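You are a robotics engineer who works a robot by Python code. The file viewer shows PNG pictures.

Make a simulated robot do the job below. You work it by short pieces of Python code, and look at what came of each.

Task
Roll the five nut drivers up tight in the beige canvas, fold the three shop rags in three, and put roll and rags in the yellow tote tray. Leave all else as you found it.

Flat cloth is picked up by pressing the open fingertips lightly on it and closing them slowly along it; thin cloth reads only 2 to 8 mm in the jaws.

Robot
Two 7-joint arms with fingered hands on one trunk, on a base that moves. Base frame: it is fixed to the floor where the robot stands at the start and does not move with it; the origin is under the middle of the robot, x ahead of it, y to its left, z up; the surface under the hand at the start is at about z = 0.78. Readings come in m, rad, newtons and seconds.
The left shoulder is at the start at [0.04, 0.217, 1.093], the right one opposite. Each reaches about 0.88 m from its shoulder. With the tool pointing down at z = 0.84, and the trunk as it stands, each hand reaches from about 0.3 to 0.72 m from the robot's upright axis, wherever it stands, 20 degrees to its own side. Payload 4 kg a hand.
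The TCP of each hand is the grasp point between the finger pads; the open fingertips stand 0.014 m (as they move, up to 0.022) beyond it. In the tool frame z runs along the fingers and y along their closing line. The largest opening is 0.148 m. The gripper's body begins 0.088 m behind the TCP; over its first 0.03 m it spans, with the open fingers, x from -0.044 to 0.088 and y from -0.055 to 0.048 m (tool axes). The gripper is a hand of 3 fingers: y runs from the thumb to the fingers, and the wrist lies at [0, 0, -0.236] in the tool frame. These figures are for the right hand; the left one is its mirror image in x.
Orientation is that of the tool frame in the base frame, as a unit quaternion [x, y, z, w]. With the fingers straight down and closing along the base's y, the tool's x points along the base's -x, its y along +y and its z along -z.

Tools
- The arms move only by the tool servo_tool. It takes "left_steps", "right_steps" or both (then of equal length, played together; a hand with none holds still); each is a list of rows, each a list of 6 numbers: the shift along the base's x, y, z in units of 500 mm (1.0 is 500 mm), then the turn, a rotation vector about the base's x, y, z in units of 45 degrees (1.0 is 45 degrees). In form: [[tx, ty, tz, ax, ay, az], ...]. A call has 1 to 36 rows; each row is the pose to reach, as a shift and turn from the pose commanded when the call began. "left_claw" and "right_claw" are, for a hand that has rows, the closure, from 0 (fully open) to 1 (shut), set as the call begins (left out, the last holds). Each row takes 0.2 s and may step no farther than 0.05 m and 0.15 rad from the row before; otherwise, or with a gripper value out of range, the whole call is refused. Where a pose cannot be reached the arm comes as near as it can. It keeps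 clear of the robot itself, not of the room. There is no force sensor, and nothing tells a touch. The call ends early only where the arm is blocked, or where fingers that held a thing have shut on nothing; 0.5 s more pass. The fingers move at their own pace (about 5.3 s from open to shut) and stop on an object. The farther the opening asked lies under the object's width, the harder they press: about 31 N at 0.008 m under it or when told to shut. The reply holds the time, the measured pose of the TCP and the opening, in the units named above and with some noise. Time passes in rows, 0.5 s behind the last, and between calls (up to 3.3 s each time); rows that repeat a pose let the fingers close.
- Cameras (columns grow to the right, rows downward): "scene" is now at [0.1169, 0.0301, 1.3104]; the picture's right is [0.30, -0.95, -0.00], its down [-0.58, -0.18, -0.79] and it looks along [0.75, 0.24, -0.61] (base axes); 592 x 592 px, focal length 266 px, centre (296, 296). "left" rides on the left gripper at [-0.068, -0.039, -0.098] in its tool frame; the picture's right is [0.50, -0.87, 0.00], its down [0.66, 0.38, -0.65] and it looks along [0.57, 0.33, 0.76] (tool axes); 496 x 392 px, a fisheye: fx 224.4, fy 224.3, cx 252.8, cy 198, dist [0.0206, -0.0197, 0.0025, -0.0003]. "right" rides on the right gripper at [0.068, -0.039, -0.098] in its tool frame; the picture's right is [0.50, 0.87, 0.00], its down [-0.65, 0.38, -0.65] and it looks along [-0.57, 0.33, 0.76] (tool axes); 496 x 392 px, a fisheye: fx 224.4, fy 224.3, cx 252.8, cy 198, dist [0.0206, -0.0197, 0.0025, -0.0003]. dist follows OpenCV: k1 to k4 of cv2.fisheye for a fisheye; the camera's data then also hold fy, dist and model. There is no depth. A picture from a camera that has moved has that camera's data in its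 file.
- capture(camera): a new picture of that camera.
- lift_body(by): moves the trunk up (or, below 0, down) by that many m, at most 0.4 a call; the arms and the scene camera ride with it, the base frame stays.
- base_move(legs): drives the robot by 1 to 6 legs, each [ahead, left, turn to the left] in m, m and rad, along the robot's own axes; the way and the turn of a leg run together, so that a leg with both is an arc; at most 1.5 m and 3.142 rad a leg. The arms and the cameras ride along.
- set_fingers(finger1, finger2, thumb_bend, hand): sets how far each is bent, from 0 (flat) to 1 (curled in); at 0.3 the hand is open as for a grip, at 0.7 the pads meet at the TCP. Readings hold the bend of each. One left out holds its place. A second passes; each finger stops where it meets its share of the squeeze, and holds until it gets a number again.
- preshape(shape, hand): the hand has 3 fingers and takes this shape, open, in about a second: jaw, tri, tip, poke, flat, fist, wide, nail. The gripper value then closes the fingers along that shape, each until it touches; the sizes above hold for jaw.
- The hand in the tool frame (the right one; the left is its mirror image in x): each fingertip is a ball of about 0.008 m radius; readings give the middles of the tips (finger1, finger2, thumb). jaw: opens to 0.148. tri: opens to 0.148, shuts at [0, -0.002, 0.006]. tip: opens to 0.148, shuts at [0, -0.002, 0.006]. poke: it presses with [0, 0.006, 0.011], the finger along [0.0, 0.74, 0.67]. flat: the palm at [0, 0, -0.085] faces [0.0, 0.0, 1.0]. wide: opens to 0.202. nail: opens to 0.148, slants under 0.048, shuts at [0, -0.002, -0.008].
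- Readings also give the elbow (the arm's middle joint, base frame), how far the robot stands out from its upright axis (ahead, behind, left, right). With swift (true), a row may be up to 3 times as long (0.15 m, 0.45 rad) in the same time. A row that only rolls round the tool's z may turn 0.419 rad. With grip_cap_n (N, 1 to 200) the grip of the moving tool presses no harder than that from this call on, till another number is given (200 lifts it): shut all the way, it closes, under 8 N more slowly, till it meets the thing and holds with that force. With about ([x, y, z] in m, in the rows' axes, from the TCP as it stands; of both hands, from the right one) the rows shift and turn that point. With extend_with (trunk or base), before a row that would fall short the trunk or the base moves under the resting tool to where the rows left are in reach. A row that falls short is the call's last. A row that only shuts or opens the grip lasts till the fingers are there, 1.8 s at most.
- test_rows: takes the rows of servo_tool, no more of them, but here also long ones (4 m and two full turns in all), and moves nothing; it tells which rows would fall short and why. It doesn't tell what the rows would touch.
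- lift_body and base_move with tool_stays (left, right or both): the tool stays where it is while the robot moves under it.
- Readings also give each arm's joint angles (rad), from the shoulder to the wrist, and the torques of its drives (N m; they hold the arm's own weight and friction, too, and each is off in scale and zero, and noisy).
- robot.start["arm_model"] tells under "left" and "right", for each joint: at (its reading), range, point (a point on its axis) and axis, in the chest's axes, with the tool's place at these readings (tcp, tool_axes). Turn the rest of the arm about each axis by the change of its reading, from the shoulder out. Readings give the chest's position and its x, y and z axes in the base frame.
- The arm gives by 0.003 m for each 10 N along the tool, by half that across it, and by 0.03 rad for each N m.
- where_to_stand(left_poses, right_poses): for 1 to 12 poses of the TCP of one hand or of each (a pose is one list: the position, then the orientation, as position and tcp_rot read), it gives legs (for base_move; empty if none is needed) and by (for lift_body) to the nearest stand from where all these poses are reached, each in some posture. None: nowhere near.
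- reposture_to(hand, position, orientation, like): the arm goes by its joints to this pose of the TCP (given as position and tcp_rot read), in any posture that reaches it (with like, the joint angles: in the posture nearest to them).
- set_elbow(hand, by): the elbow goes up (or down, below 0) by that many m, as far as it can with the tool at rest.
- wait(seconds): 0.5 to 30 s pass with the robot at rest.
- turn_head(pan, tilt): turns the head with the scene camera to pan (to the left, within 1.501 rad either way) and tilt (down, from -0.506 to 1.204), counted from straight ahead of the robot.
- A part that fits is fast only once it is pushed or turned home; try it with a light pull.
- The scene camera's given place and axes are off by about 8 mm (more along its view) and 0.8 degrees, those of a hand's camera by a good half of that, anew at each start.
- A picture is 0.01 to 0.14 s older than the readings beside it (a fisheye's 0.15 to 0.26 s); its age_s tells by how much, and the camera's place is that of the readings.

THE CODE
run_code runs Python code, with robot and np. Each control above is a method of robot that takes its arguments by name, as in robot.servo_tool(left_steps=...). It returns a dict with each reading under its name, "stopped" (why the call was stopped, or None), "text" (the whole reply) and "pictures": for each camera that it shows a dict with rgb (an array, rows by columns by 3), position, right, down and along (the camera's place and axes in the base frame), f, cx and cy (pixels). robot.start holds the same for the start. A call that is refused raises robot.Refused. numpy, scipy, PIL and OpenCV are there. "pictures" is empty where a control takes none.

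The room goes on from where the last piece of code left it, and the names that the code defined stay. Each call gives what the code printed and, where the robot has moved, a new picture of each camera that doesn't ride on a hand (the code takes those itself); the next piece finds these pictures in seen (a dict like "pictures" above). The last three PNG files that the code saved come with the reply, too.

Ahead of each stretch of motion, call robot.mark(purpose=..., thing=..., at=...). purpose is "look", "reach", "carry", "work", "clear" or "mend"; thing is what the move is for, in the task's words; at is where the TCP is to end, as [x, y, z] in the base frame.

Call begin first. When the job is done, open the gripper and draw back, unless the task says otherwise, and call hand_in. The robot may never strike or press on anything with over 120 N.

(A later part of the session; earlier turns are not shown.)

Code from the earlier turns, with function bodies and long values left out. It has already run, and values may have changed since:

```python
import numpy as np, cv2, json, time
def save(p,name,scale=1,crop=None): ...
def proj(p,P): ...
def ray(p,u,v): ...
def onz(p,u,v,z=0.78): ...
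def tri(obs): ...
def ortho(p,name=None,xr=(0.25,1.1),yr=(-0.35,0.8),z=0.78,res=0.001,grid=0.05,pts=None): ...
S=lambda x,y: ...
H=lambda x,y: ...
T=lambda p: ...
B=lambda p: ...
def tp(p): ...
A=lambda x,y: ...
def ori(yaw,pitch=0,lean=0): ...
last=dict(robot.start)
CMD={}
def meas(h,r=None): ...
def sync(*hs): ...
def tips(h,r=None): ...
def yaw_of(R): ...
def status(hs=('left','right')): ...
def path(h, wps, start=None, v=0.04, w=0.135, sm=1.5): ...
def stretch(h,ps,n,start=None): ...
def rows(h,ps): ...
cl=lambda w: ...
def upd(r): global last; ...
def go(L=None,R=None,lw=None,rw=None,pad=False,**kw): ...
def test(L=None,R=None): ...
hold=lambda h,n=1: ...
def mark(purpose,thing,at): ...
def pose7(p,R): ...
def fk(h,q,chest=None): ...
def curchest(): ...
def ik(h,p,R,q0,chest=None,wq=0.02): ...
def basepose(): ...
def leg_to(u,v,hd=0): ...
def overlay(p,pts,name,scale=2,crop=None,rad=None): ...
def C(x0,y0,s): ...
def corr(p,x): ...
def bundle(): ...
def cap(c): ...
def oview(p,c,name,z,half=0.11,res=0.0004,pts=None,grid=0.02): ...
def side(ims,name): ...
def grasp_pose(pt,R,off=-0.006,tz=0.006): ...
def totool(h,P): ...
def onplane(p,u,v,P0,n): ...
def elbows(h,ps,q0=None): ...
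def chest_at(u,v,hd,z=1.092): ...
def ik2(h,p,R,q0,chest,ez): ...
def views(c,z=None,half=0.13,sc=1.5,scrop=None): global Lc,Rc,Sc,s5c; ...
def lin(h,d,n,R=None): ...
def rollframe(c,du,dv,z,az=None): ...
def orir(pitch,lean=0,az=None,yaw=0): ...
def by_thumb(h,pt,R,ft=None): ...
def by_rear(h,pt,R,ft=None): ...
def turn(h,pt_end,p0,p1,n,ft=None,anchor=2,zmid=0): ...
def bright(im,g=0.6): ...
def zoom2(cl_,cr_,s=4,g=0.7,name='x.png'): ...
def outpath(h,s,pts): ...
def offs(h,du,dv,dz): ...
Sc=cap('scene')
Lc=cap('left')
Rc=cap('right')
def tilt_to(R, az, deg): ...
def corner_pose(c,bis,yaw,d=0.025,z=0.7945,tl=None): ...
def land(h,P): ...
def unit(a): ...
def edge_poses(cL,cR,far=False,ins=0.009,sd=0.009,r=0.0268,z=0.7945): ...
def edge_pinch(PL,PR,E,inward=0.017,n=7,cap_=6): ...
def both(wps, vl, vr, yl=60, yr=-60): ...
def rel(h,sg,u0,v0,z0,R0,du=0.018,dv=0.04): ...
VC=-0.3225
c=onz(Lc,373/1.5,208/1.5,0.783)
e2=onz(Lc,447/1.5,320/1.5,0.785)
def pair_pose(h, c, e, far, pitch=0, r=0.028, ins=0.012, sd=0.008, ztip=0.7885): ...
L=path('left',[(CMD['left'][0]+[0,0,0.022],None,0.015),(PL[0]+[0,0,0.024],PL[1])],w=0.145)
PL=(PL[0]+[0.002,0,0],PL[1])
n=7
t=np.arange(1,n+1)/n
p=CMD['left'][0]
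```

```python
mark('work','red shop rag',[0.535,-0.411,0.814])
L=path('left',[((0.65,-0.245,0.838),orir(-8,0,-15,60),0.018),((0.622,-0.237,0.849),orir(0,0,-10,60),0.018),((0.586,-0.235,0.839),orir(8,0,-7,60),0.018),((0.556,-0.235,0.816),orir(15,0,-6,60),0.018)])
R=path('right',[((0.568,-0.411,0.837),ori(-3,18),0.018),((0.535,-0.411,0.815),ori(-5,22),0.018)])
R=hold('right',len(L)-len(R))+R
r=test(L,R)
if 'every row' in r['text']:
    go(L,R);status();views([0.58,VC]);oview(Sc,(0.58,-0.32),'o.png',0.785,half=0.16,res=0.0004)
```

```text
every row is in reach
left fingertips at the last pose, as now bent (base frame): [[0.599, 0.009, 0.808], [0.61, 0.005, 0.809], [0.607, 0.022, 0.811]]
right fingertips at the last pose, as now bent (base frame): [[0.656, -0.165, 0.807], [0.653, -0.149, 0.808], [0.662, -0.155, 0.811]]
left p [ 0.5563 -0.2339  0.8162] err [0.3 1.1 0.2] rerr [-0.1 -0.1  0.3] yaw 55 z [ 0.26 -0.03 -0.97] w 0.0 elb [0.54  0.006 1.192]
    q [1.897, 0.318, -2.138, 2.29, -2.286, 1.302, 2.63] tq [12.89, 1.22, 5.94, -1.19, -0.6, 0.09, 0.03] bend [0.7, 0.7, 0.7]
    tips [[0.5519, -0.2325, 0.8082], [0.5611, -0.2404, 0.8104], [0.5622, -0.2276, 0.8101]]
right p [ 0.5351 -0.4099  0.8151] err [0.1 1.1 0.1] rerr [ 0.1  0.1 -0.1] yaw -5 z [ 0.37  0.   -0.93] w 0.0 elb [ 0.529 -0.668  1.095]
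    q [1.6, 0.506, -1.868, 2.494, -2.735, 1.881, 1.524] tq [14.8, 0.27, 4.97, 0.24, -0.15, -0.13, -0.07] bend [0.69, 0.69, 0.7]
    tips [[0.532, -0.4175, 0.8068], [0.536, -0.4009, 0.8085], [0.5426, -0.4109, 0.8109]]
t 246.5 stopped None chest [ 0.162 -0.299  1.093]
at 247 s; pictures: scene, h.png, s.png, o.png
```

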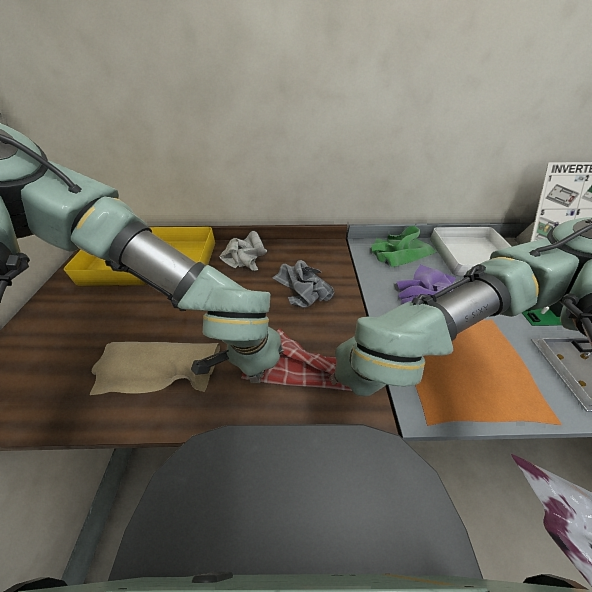

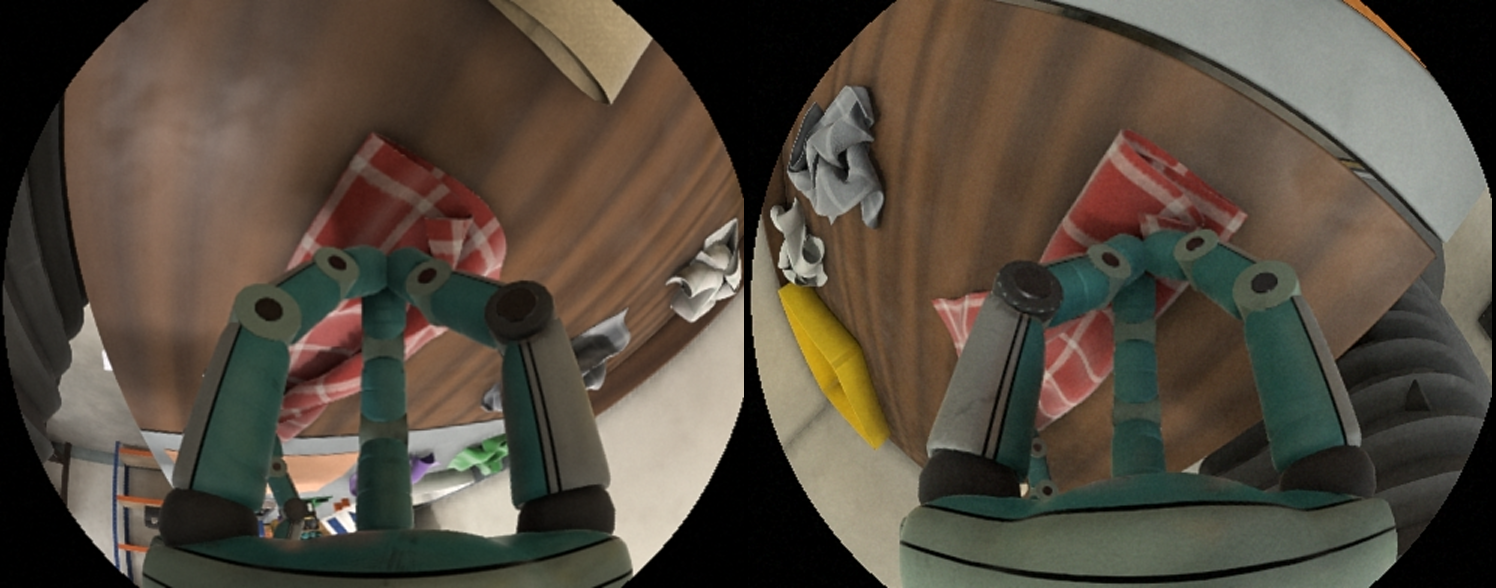

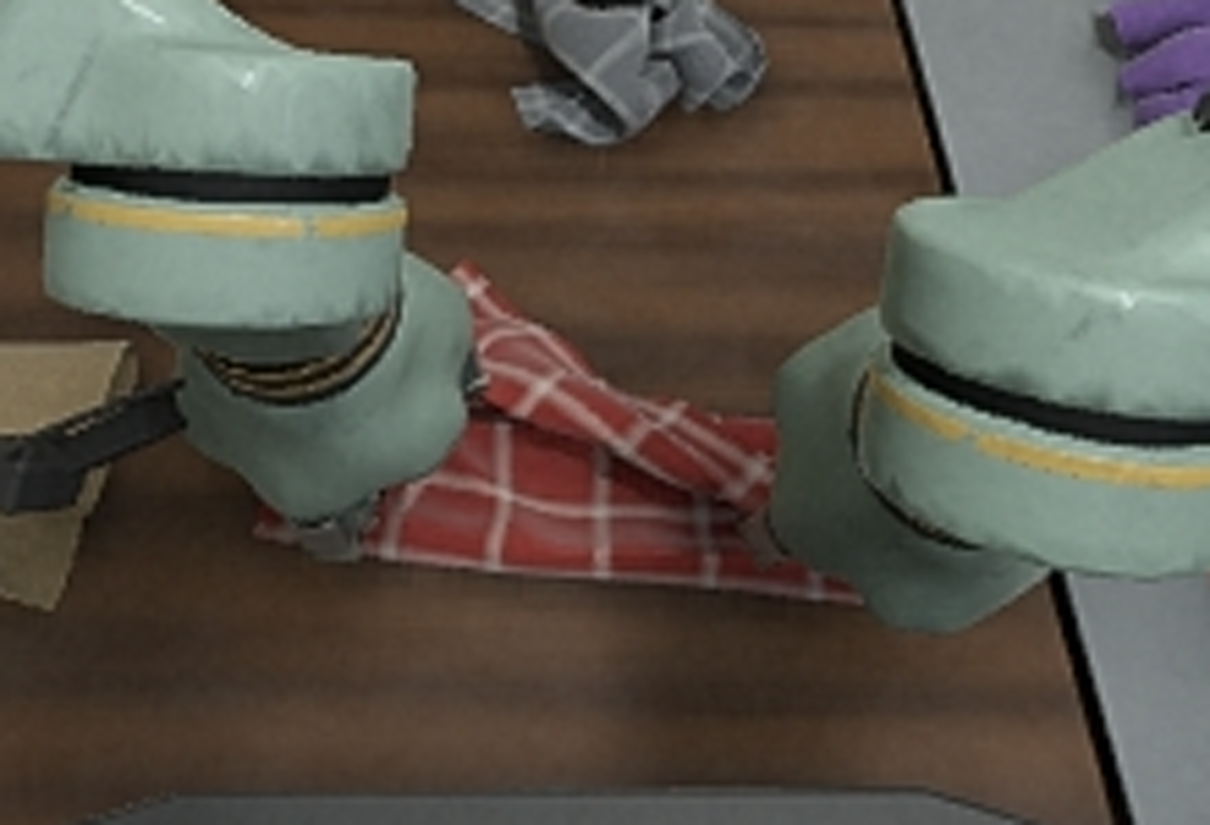

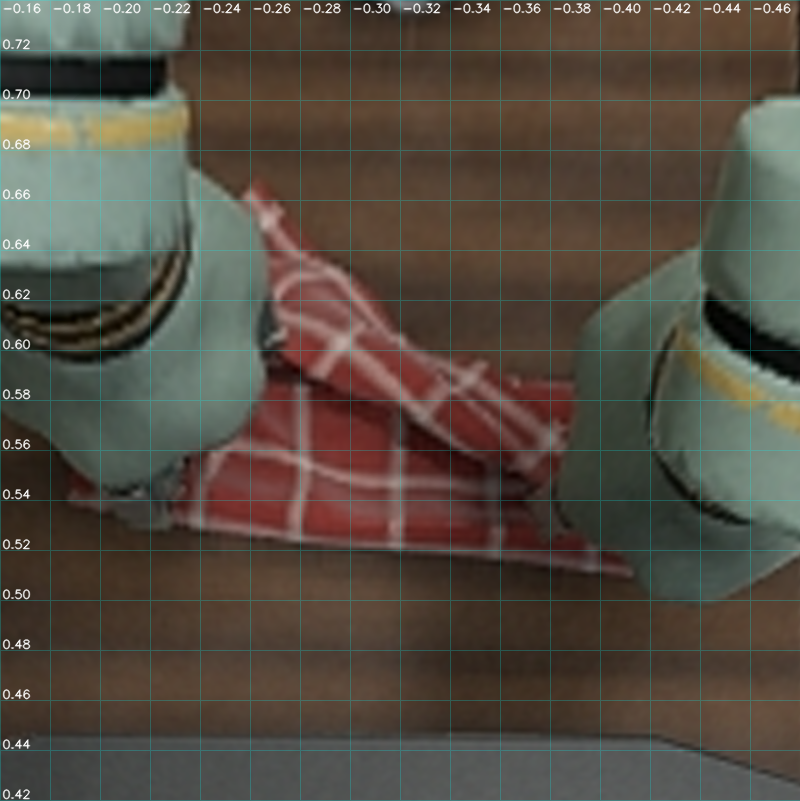

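```python
mark('mend','red shop rag',[0.635,-0.25,0.855])
R0=CMD['right'][1]
R=path('right',[((0.533,-0.418,0.811),R0,0.004),((0.522,-0.45,0.811),R0,0.012)],sm=0.5)
R+=path('right',[((0.525,-0.455,0.835),ori(-8,18),0.025),((0.58,-0.46,0.885),ori(-20,5))],start=R[-1])
L=path('left',[((0.565,-0.235,0.85),None,0.025),((0.635,-0.245,0.855),ori(20,0),0.03)])
go(L,R,lw=0.042,rw=0.036,pad=True);status();views([0.58,VC]);oview(Sc,(0.58,-0.32),'o.png',0.785,half=0.16,res=0.0004);
```

```text
left p [ 0.5895 -0.2377  0.8517] err [-45.5   7.3  -3.3] rerr [-4.1 -9.  22.1] yaw 43 z [ 0.17 -0.04 -0.99] w 0.0434 elb [0.528 0.019 1.217]
    q [1.972, 0.354, -2.098, 2.112, -1.953, 1.223, 2.117] tq [12.73, 1.14, 6.72, -2.26, -0.59, -0.15, -0.07] bend [0.58, 0.58, 0.58]
    tips [[0.563, -0.2297, 0.8408], [0.5965, -0.2677, 0.8483], [0.6124, -0.2178, 0.8495]]
right p [ 0.5312 -0.4247  0.8103] err [-48.8  35.3 -74.7] rerr [ -3.4 -16.8  14.6] yaw -5 z [ 0.37  0.   -0.93] w 0.0362 elb [ 0.521 -0.685  1.091]
    q [1.592, 0.553, -1.888, 2.522, -2.761, 1.871, 1.515] tq [14.41, 0.52, 4.66, 0.85, -0.3, -0.12, -0.08] bend [0.6, 0.6, 0.6]
    tips [[0.5194, -0.4464, 0.799], [0.5237, -0.4003, 0.8015], [0.5577, -0.427, 0.8146]]
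t 248.1 stopped None chest [ 0.162 -0.299  1.093]
at 248 s; pictures: scene, h.png, s.png, o.png
```

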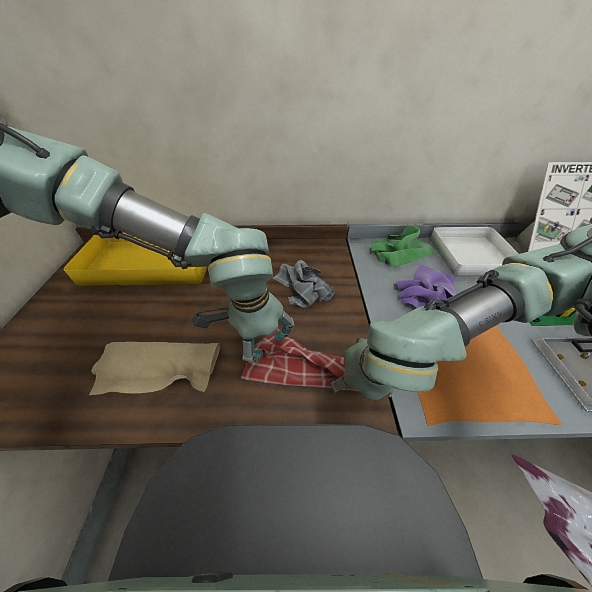

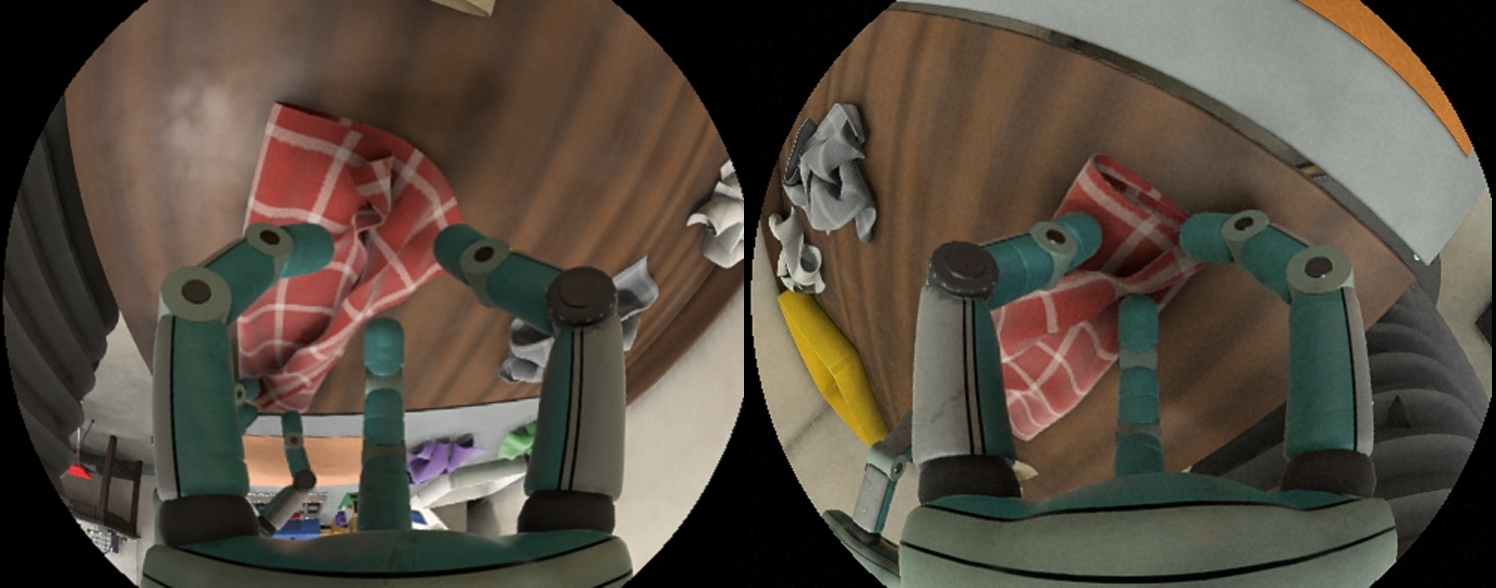

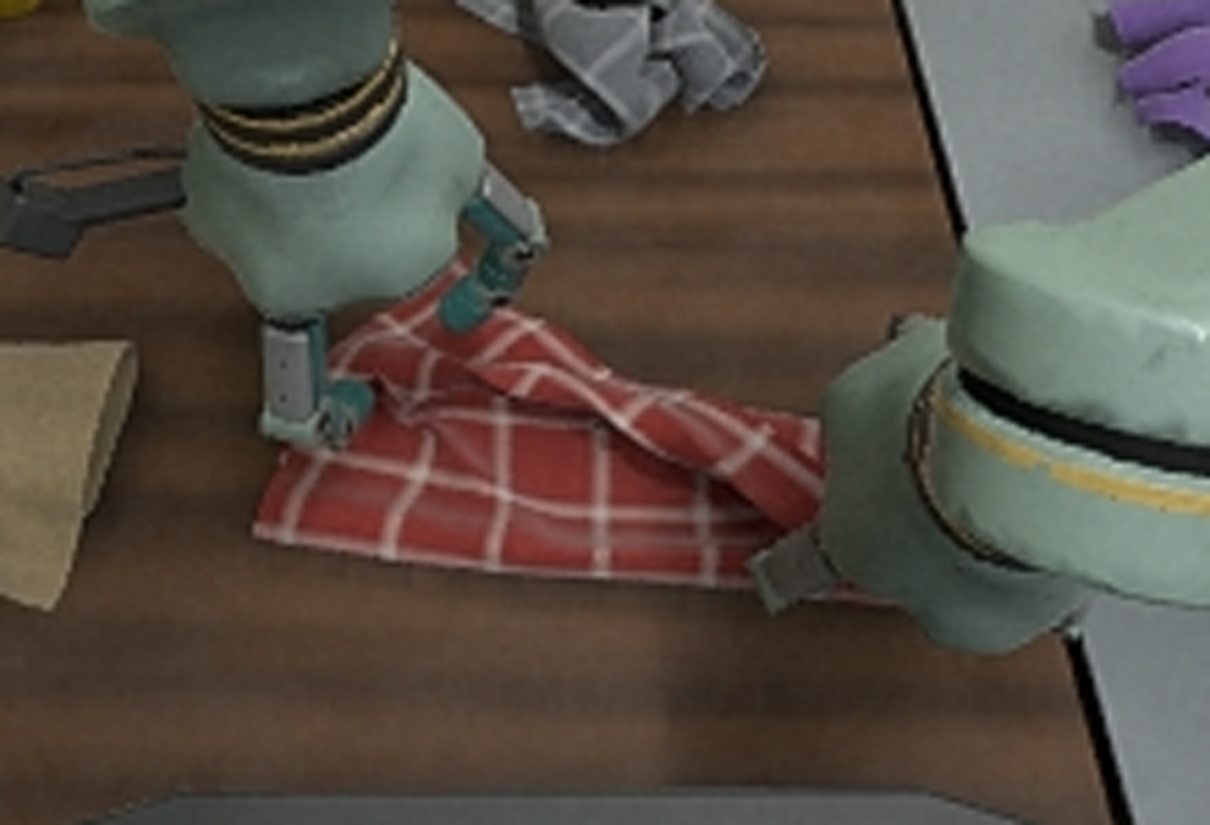

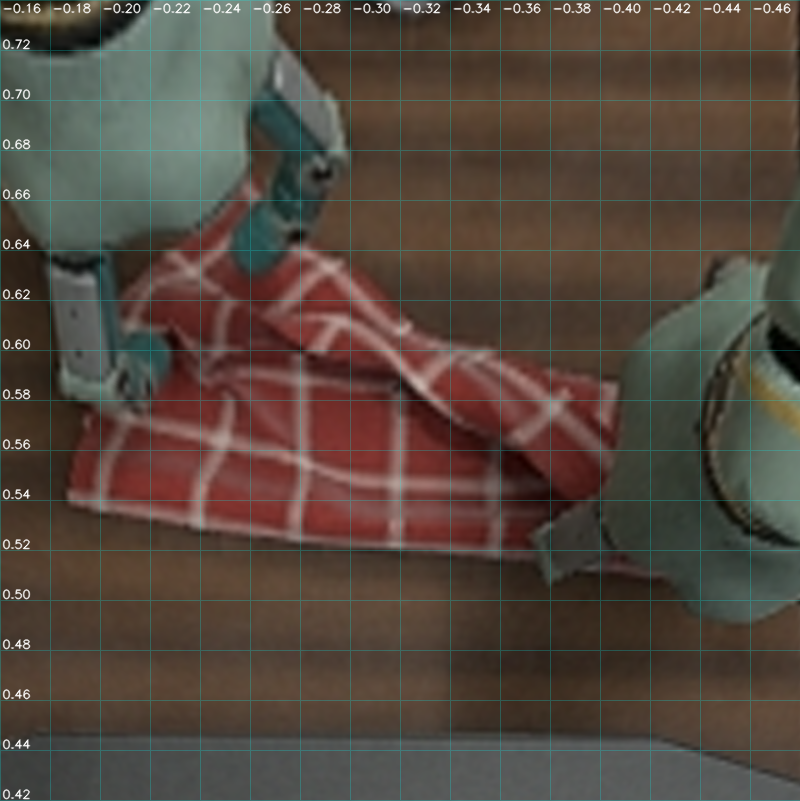

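```python
print([l for l in last['text'].split('\n') if 'short' in l or 'row' in l])
sync()
_go=go
def go(L=None,R=None,lw=None,rw=None,pad=False,**kw):
    r=_go(L,R,lw,rw,pad,**kw)
    bad=[h for h,ps in(('left',L),('right',R)) if ps is not None and np.linalg.norm(meas(h)[0]-CMD[h][0])>0.01]
    if bad: print('FELL SHORT',bad,[l for l in r['text'].split('\n') if 'short' in l]);sync(*[h for h,ps in(('left',L),('right',R)) if ps is not None])
    return r
R=path('right',[((0.535,-0.435,0.835),ori(-8,16),0.025),((0.58,-0.455,0.885),ori(-20,5))])
L=path('left',[((0.635,-0.245,0.855),ori(20,0),0.03)])
go(L,R);status();views([0.58,VC]);oview(Sc,(0.58,-0.32),'o.png',0.785,half=0.16,res=0.0004);
```

```text
['right hand out of reach, approached as far as the arm can: row 4 (row 4: joint 4 at its end (1 is at the shoulder); short by 0.007 m and 0.0 rad)']
left p [ 0.6347 -0.2448  0.855 ] err [-0.3  0.2  0. ] rerr [ 0.2 -0.2  0. ] yaw 20 z [ 0.  0. -1.] w 0.043 elb [ 0.537 -0.009  1.213]
    q [1.953, 0.276, -2.121, 1.763, -1.623, 1.288, 1.307] tq [14.78, 1.36, 6.18, -3.17, -0.55, -0.06, -0.09] bend [0.59, 0.59, 0.58]
    tips [[0.612, -0.2266, 0.849], [0.6298, -0.2735, 0.8478], [0.6629, -0.2346, 0.8499]]
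right p [ 0.58   -0.4545  0.886 ] err [-0.   0.5  1. ] rerr [-0.1  0.2 -0. ] yaw -20 z [ 0.08 -0.   -1.  ] w 0.0362 elb [ 0.493 -0.726  1.132]
    q [1.705, 0.688, -1.635, 2.154, -2.143, 1.845, 1.223] tq [16.12, -1.4, 6.02, -0.87, -0.01, -0.09, -0.09] bend [0.6, 0.6, 0.6]
    tips [[0.5603, -0.4716, 0.8783], [0.5766, -0.43, 0.8803], [0.6051, -0.4636, 0.8822]]
t 249.6 stopped None chest [ 0.162 -0.299  1.093]
at 250 s; pictures: scene, h.png, s.png, o.png
```

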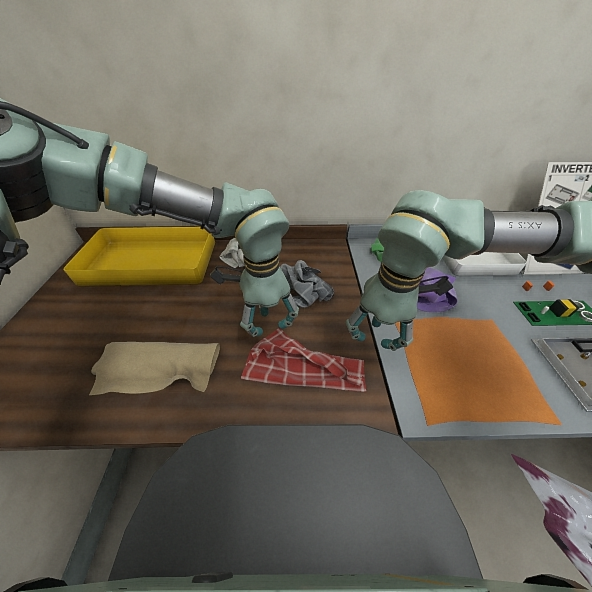

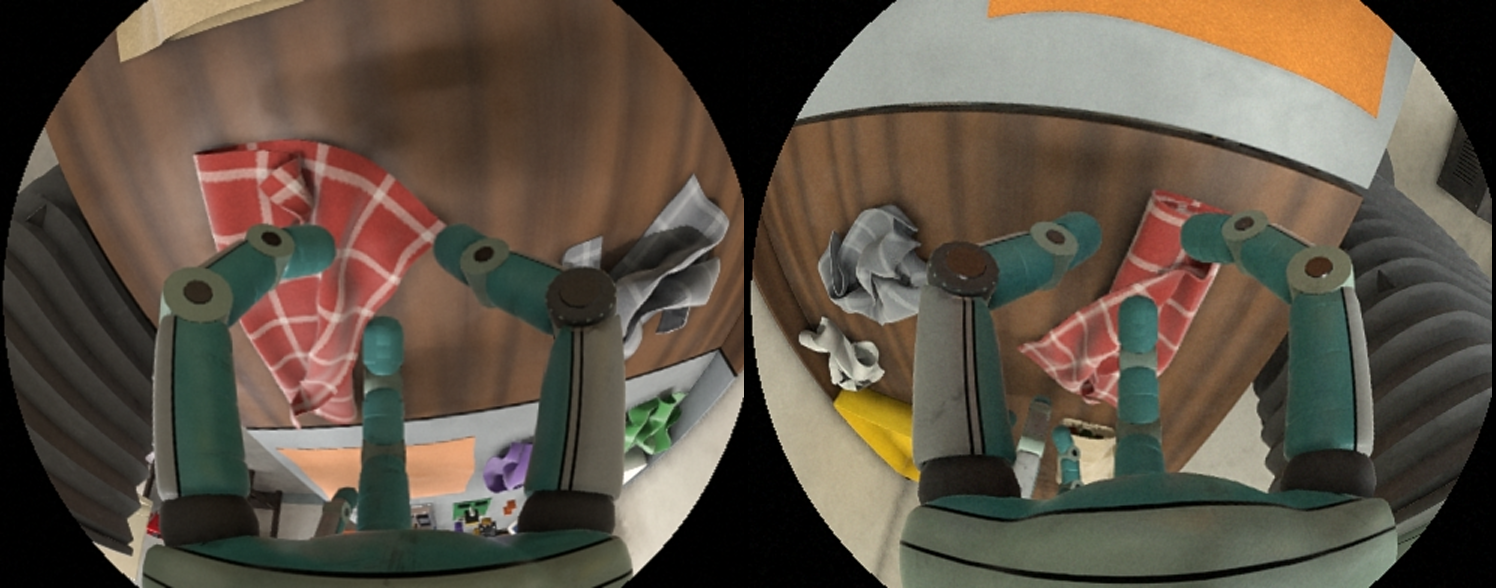

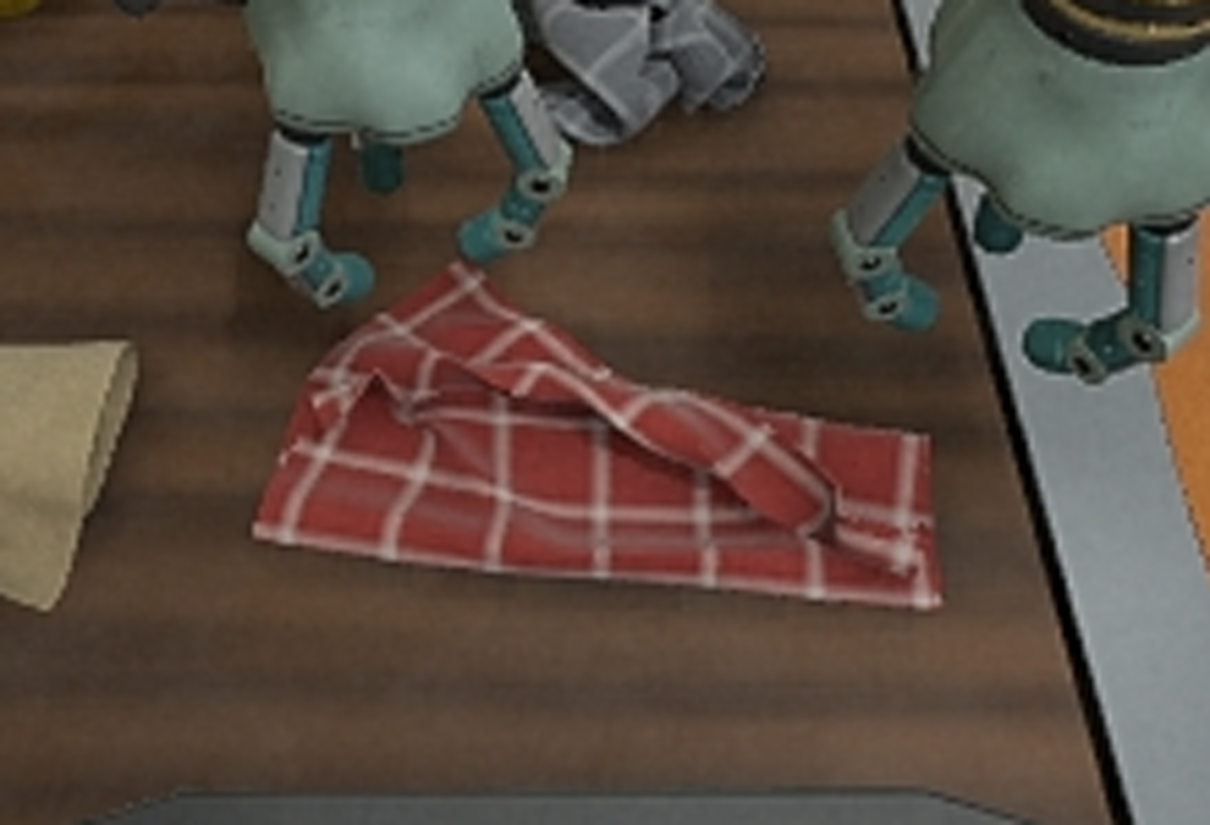

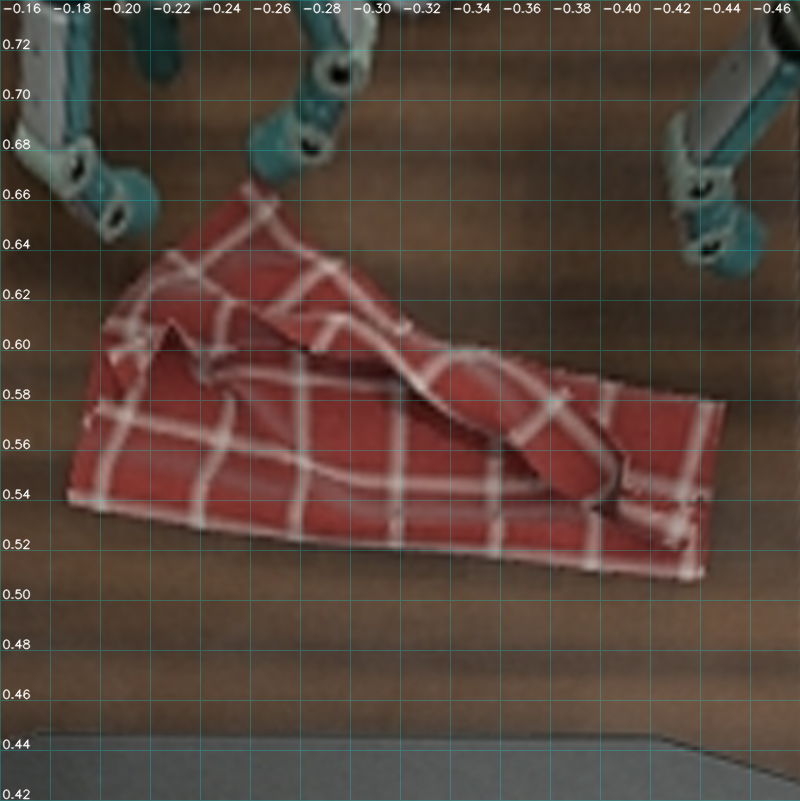

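```python
save(Lc,'l.png',5,crop=(120,70,330,290));save(Rc,'r.png',6,crop=(165,110,335,285))
oview(Lc,(0.62,-0.26),'o.png',0.784,half=0.09,res=0.00025);
print(tri([(Sc,*s5c(460,258)),(Rc,(1019-752)/1.5,348/1.5)]))
```

```text
(array([ 0.6726, -0.26  ,  0.784 ]), [array([-0.2, -0.9]), array([ 1.2, -0.6])])
at 250 s; pictures: l.png, r.png, o.png
```

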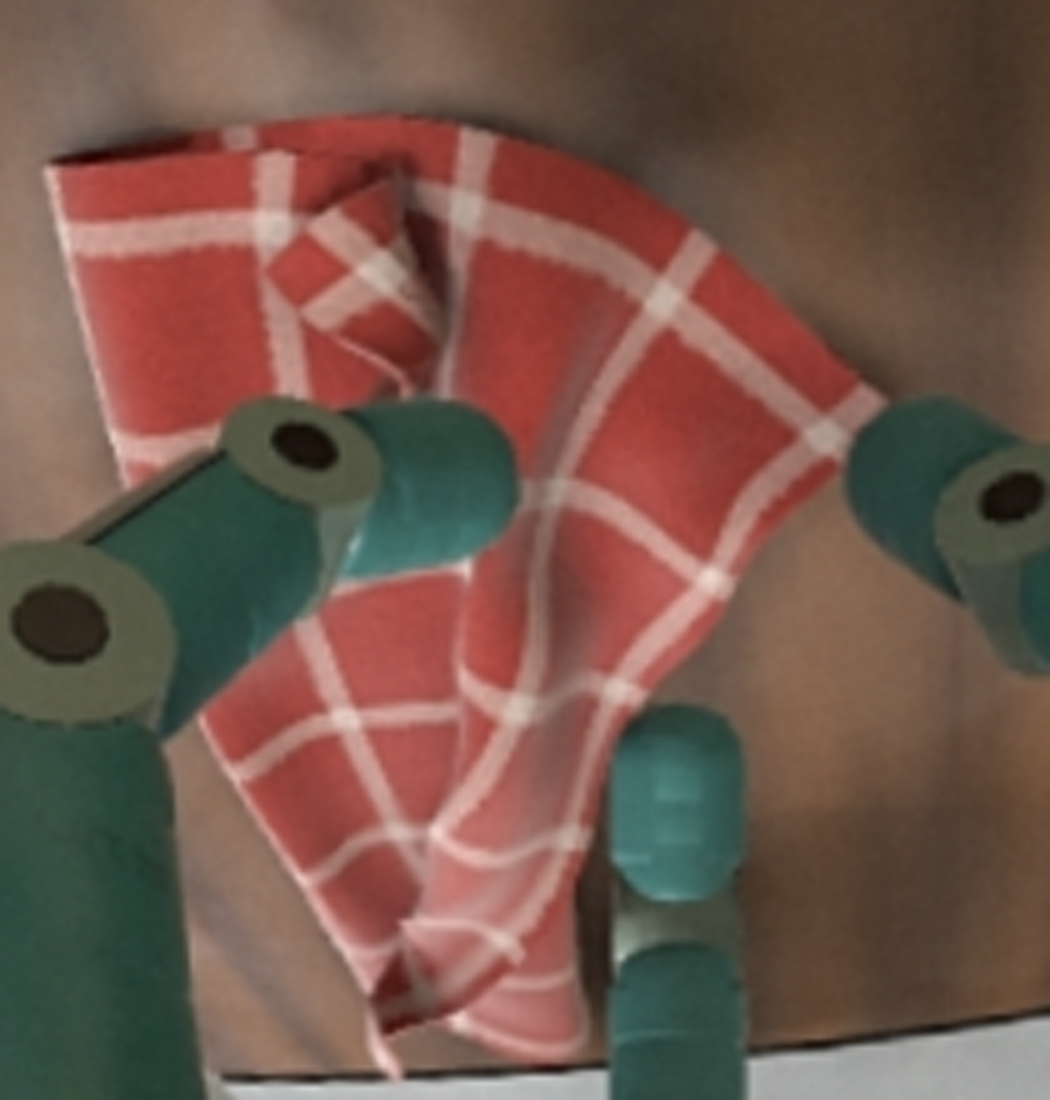

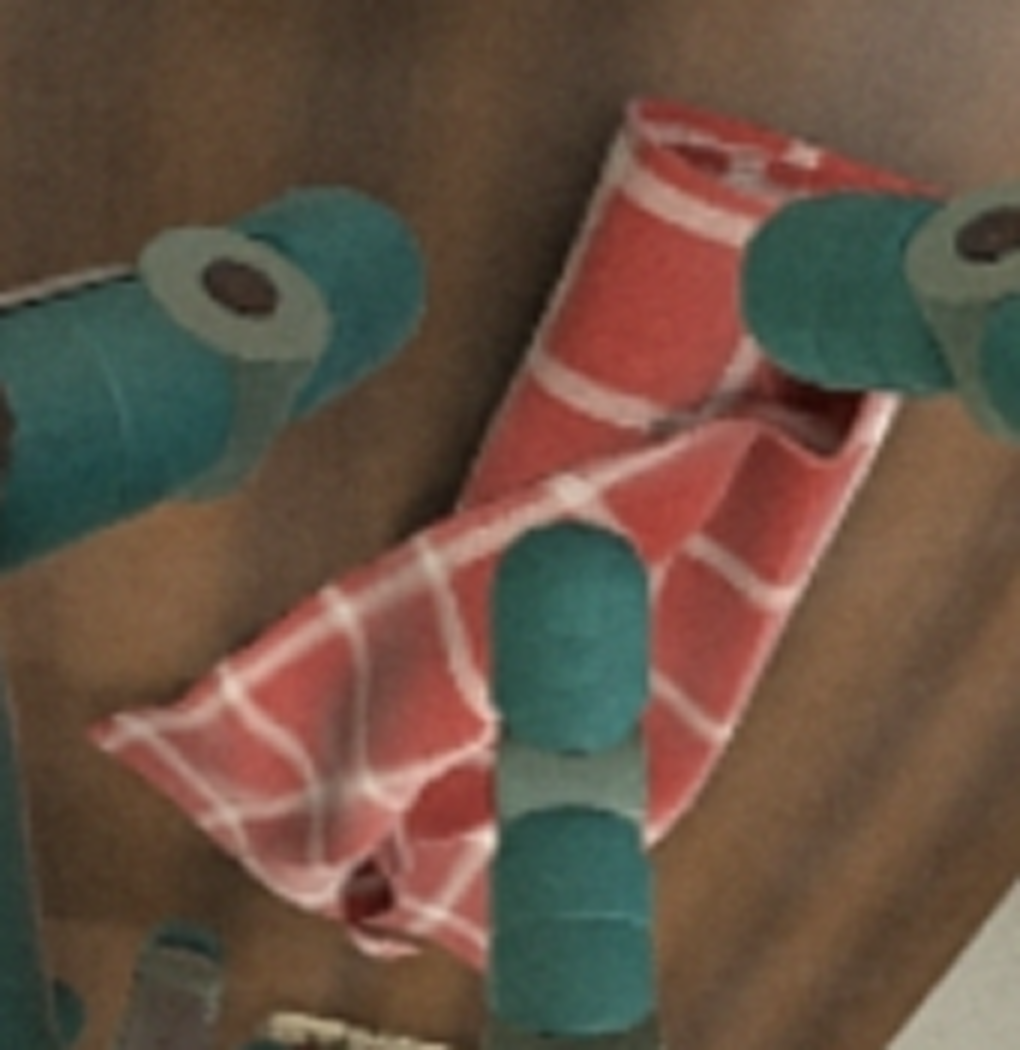

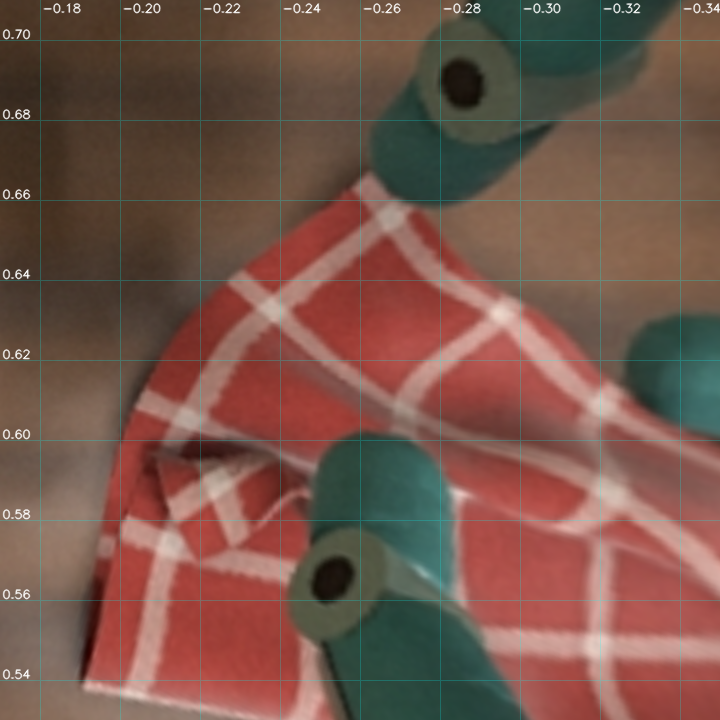

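```python
PL=pair_pose('left',(0.671,-0.263),(0.72,0.69),True,-22,r=0.029,ins=0.012,sd=0.008);print(PL[0])
mark('mend','red shop rag',PL[0])
L=path('left',[(PL[0]+[0,0,0.025],PL[1],0.025),(PL[0],PL[1],0.013)])
r=test(L=L)
go(L=L,lw=0.042);status(['left'])
n=7;t=np.arange(1,n+1)/n
go(L=[(PL[0]+np.array([0,0,-0.004*x]),PL[1]) for x in t],lw=0,grip_cap_n=7)
status(['left'])
p=CMD['left'][0]
go(L=path('left',[(p+[0,0,0.003],None,0.002),(p+[0.003,0.02,0.024],orir(-14,0,-35,60),0.012)]),lw=0,grip_cap_n=15)
status(['left']);views([0.60,VC])
```

```text
[ 0.631  -0.2692  0.7995]
every row is in reach
left fingertips at the last pose, as now bent (base frame): [[0.659, 0.021, 0.805], [0.686, -0.018, 0.789], [0.707, 0.029, 0.789]]
left p [ 0.6315 -0.2692  0.8006] err [ 0.4 -0.1  1.1] rerr [ 0.3  0.2 -0.3] yaw 15 z [-0.26  0.28 -0.93] w 0.043 elb [ 0.556 -0.127  1.157]
    q [1.799, -0.054, -2.251, 1.276, -1.473, 1.656, 0.808] tq [15.65, 0.99, 4.31, -3.93, -0.44, 0.05, 0.02] bend [0.59, 0.59, 0.58]
    tips [[0.6109, -0.2484, 0.8061], [0.6206, -0.2943, 0.7885], [0.6577, -0.2591, 0.7894]]
t 251.4 stopped None chest [ 0.162 -0.3    1.093]
left p [ 0.6318 -0.2696  0.798 ] err [ 0.7 -0.4  2.5] rerr [ 0.2  0.  -0.3] yaw 15 z [-0.26  0.28 -0.93] w 0.0 elb [ 0.557 -0.128  1.155]
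    q [1.792, -0.056, -2.253, 1.272, -1.477, 1.653, 0.81] tq [14.4, 1.44, 4.58, -3.51, -0.28, -0.05, -0.07] bend [0.69, 0.69, 0.7]
    tips [[0.6231, -0.2634, 0.7942], [0.6263, -0.2732, 0.7899], [0.6341, -0.2659, 0.7901]]
t 255.1 stopped None chest [ 0.162 -0.3    1.093]
left p [ 0.6336 -0.2495  0.8195] err [-0.4 -0.3  0. ] rerr [ 0.3 -0.  -0.1] yaw 26 z [-0.2   0.14 -0.97] w 0.0 elb [ 0.554 -0.066  1.18 ]
    q [1.857, 0.115, -2.187, 1.478, -1.489, 1.497, 1.119] tq [17.1, 1.81, 5.22, -3.19, -0.33, 0.23, -0.04] bend [0.69, 0.69, 0.7]
    tips [[0.6251, -0.2443, 0.8144], [0.6304, -0.2567, 0.8106], [0.6391, -0.2455, 0.8118]]
t 256.8 stopped None chest [ 0.162 -0.3    1.093]
at 257 s; pictures: scene, h.png, s.png
```

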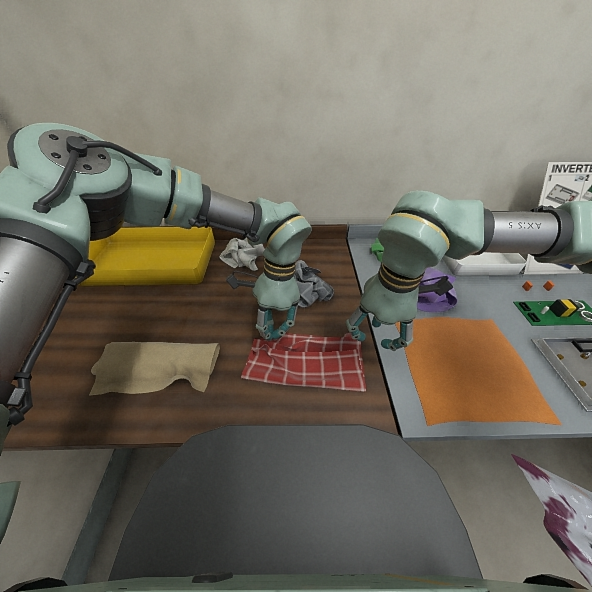

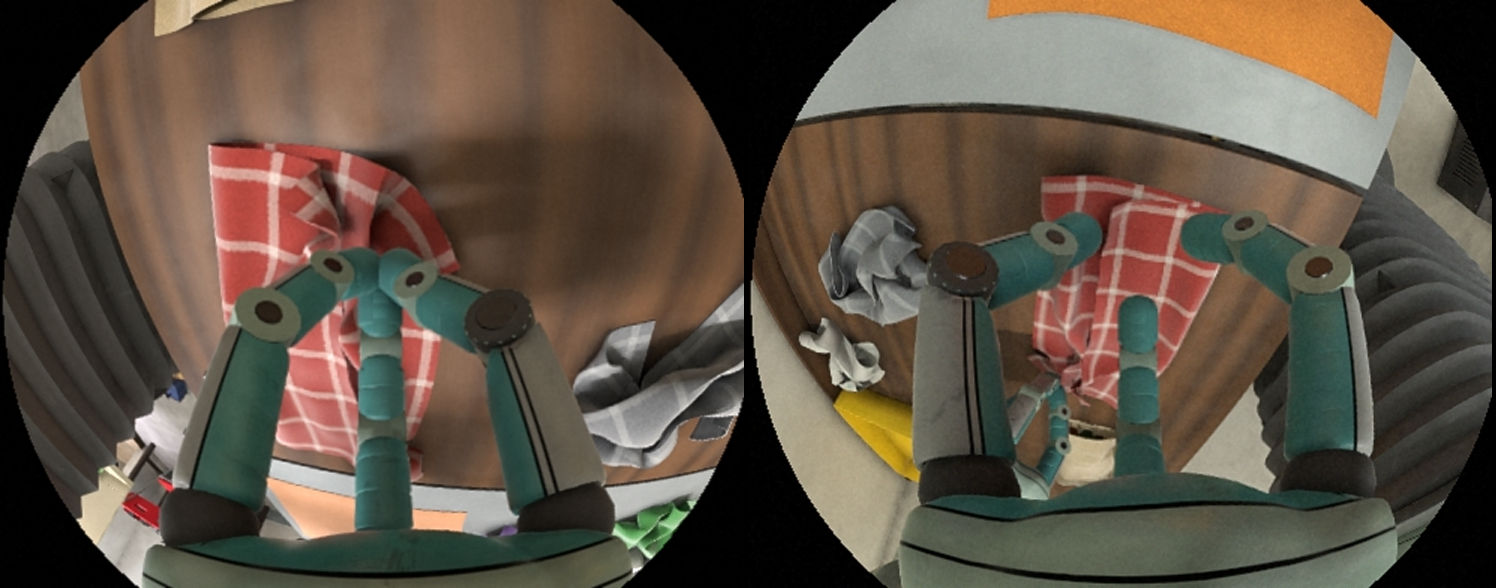

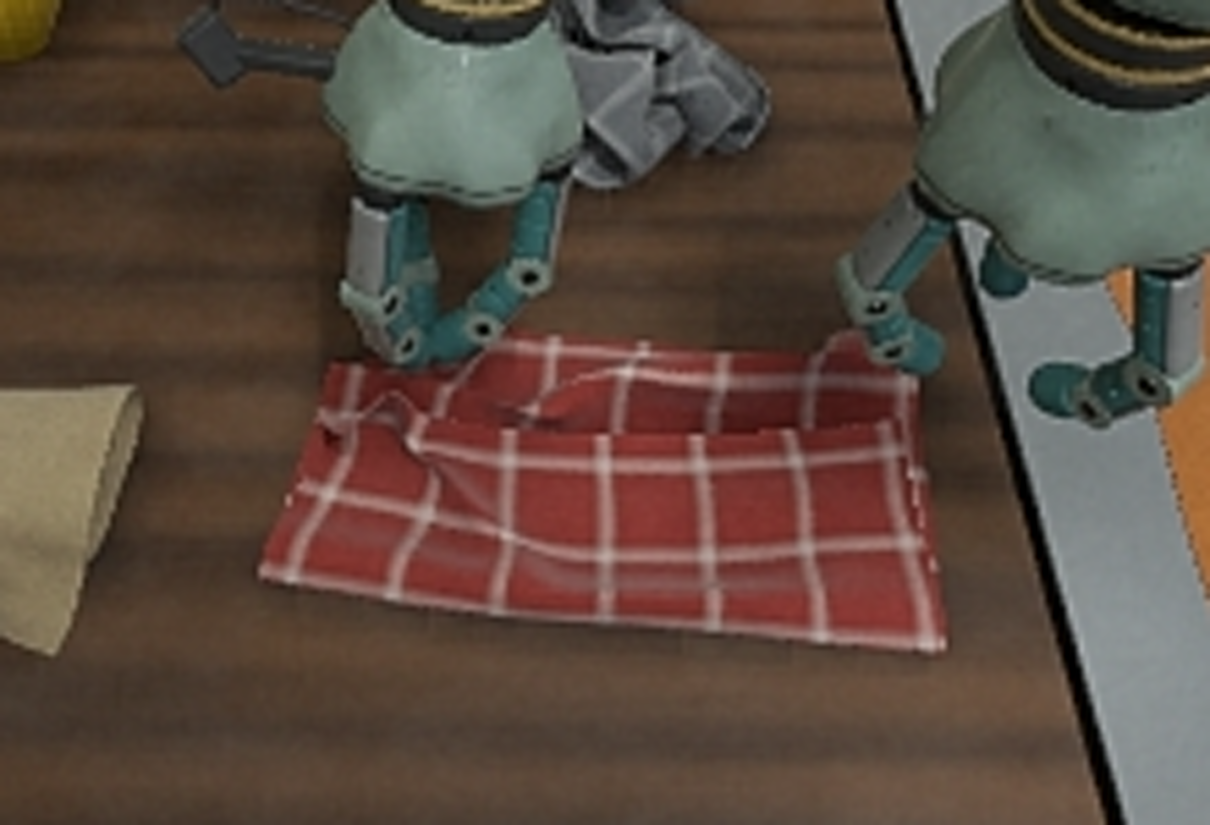

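```python
save(Rc,'r.png',6,crop=(165,110,335,300));save(Lc,'l.png',5,crop=(170,70,340,330))
oview(Sc,(0.58,-0.32),'o.png',0.785,half=0.16,res=0.0004);
```

```text
at 257 s; pictures: r.png, l.png, o.png
```

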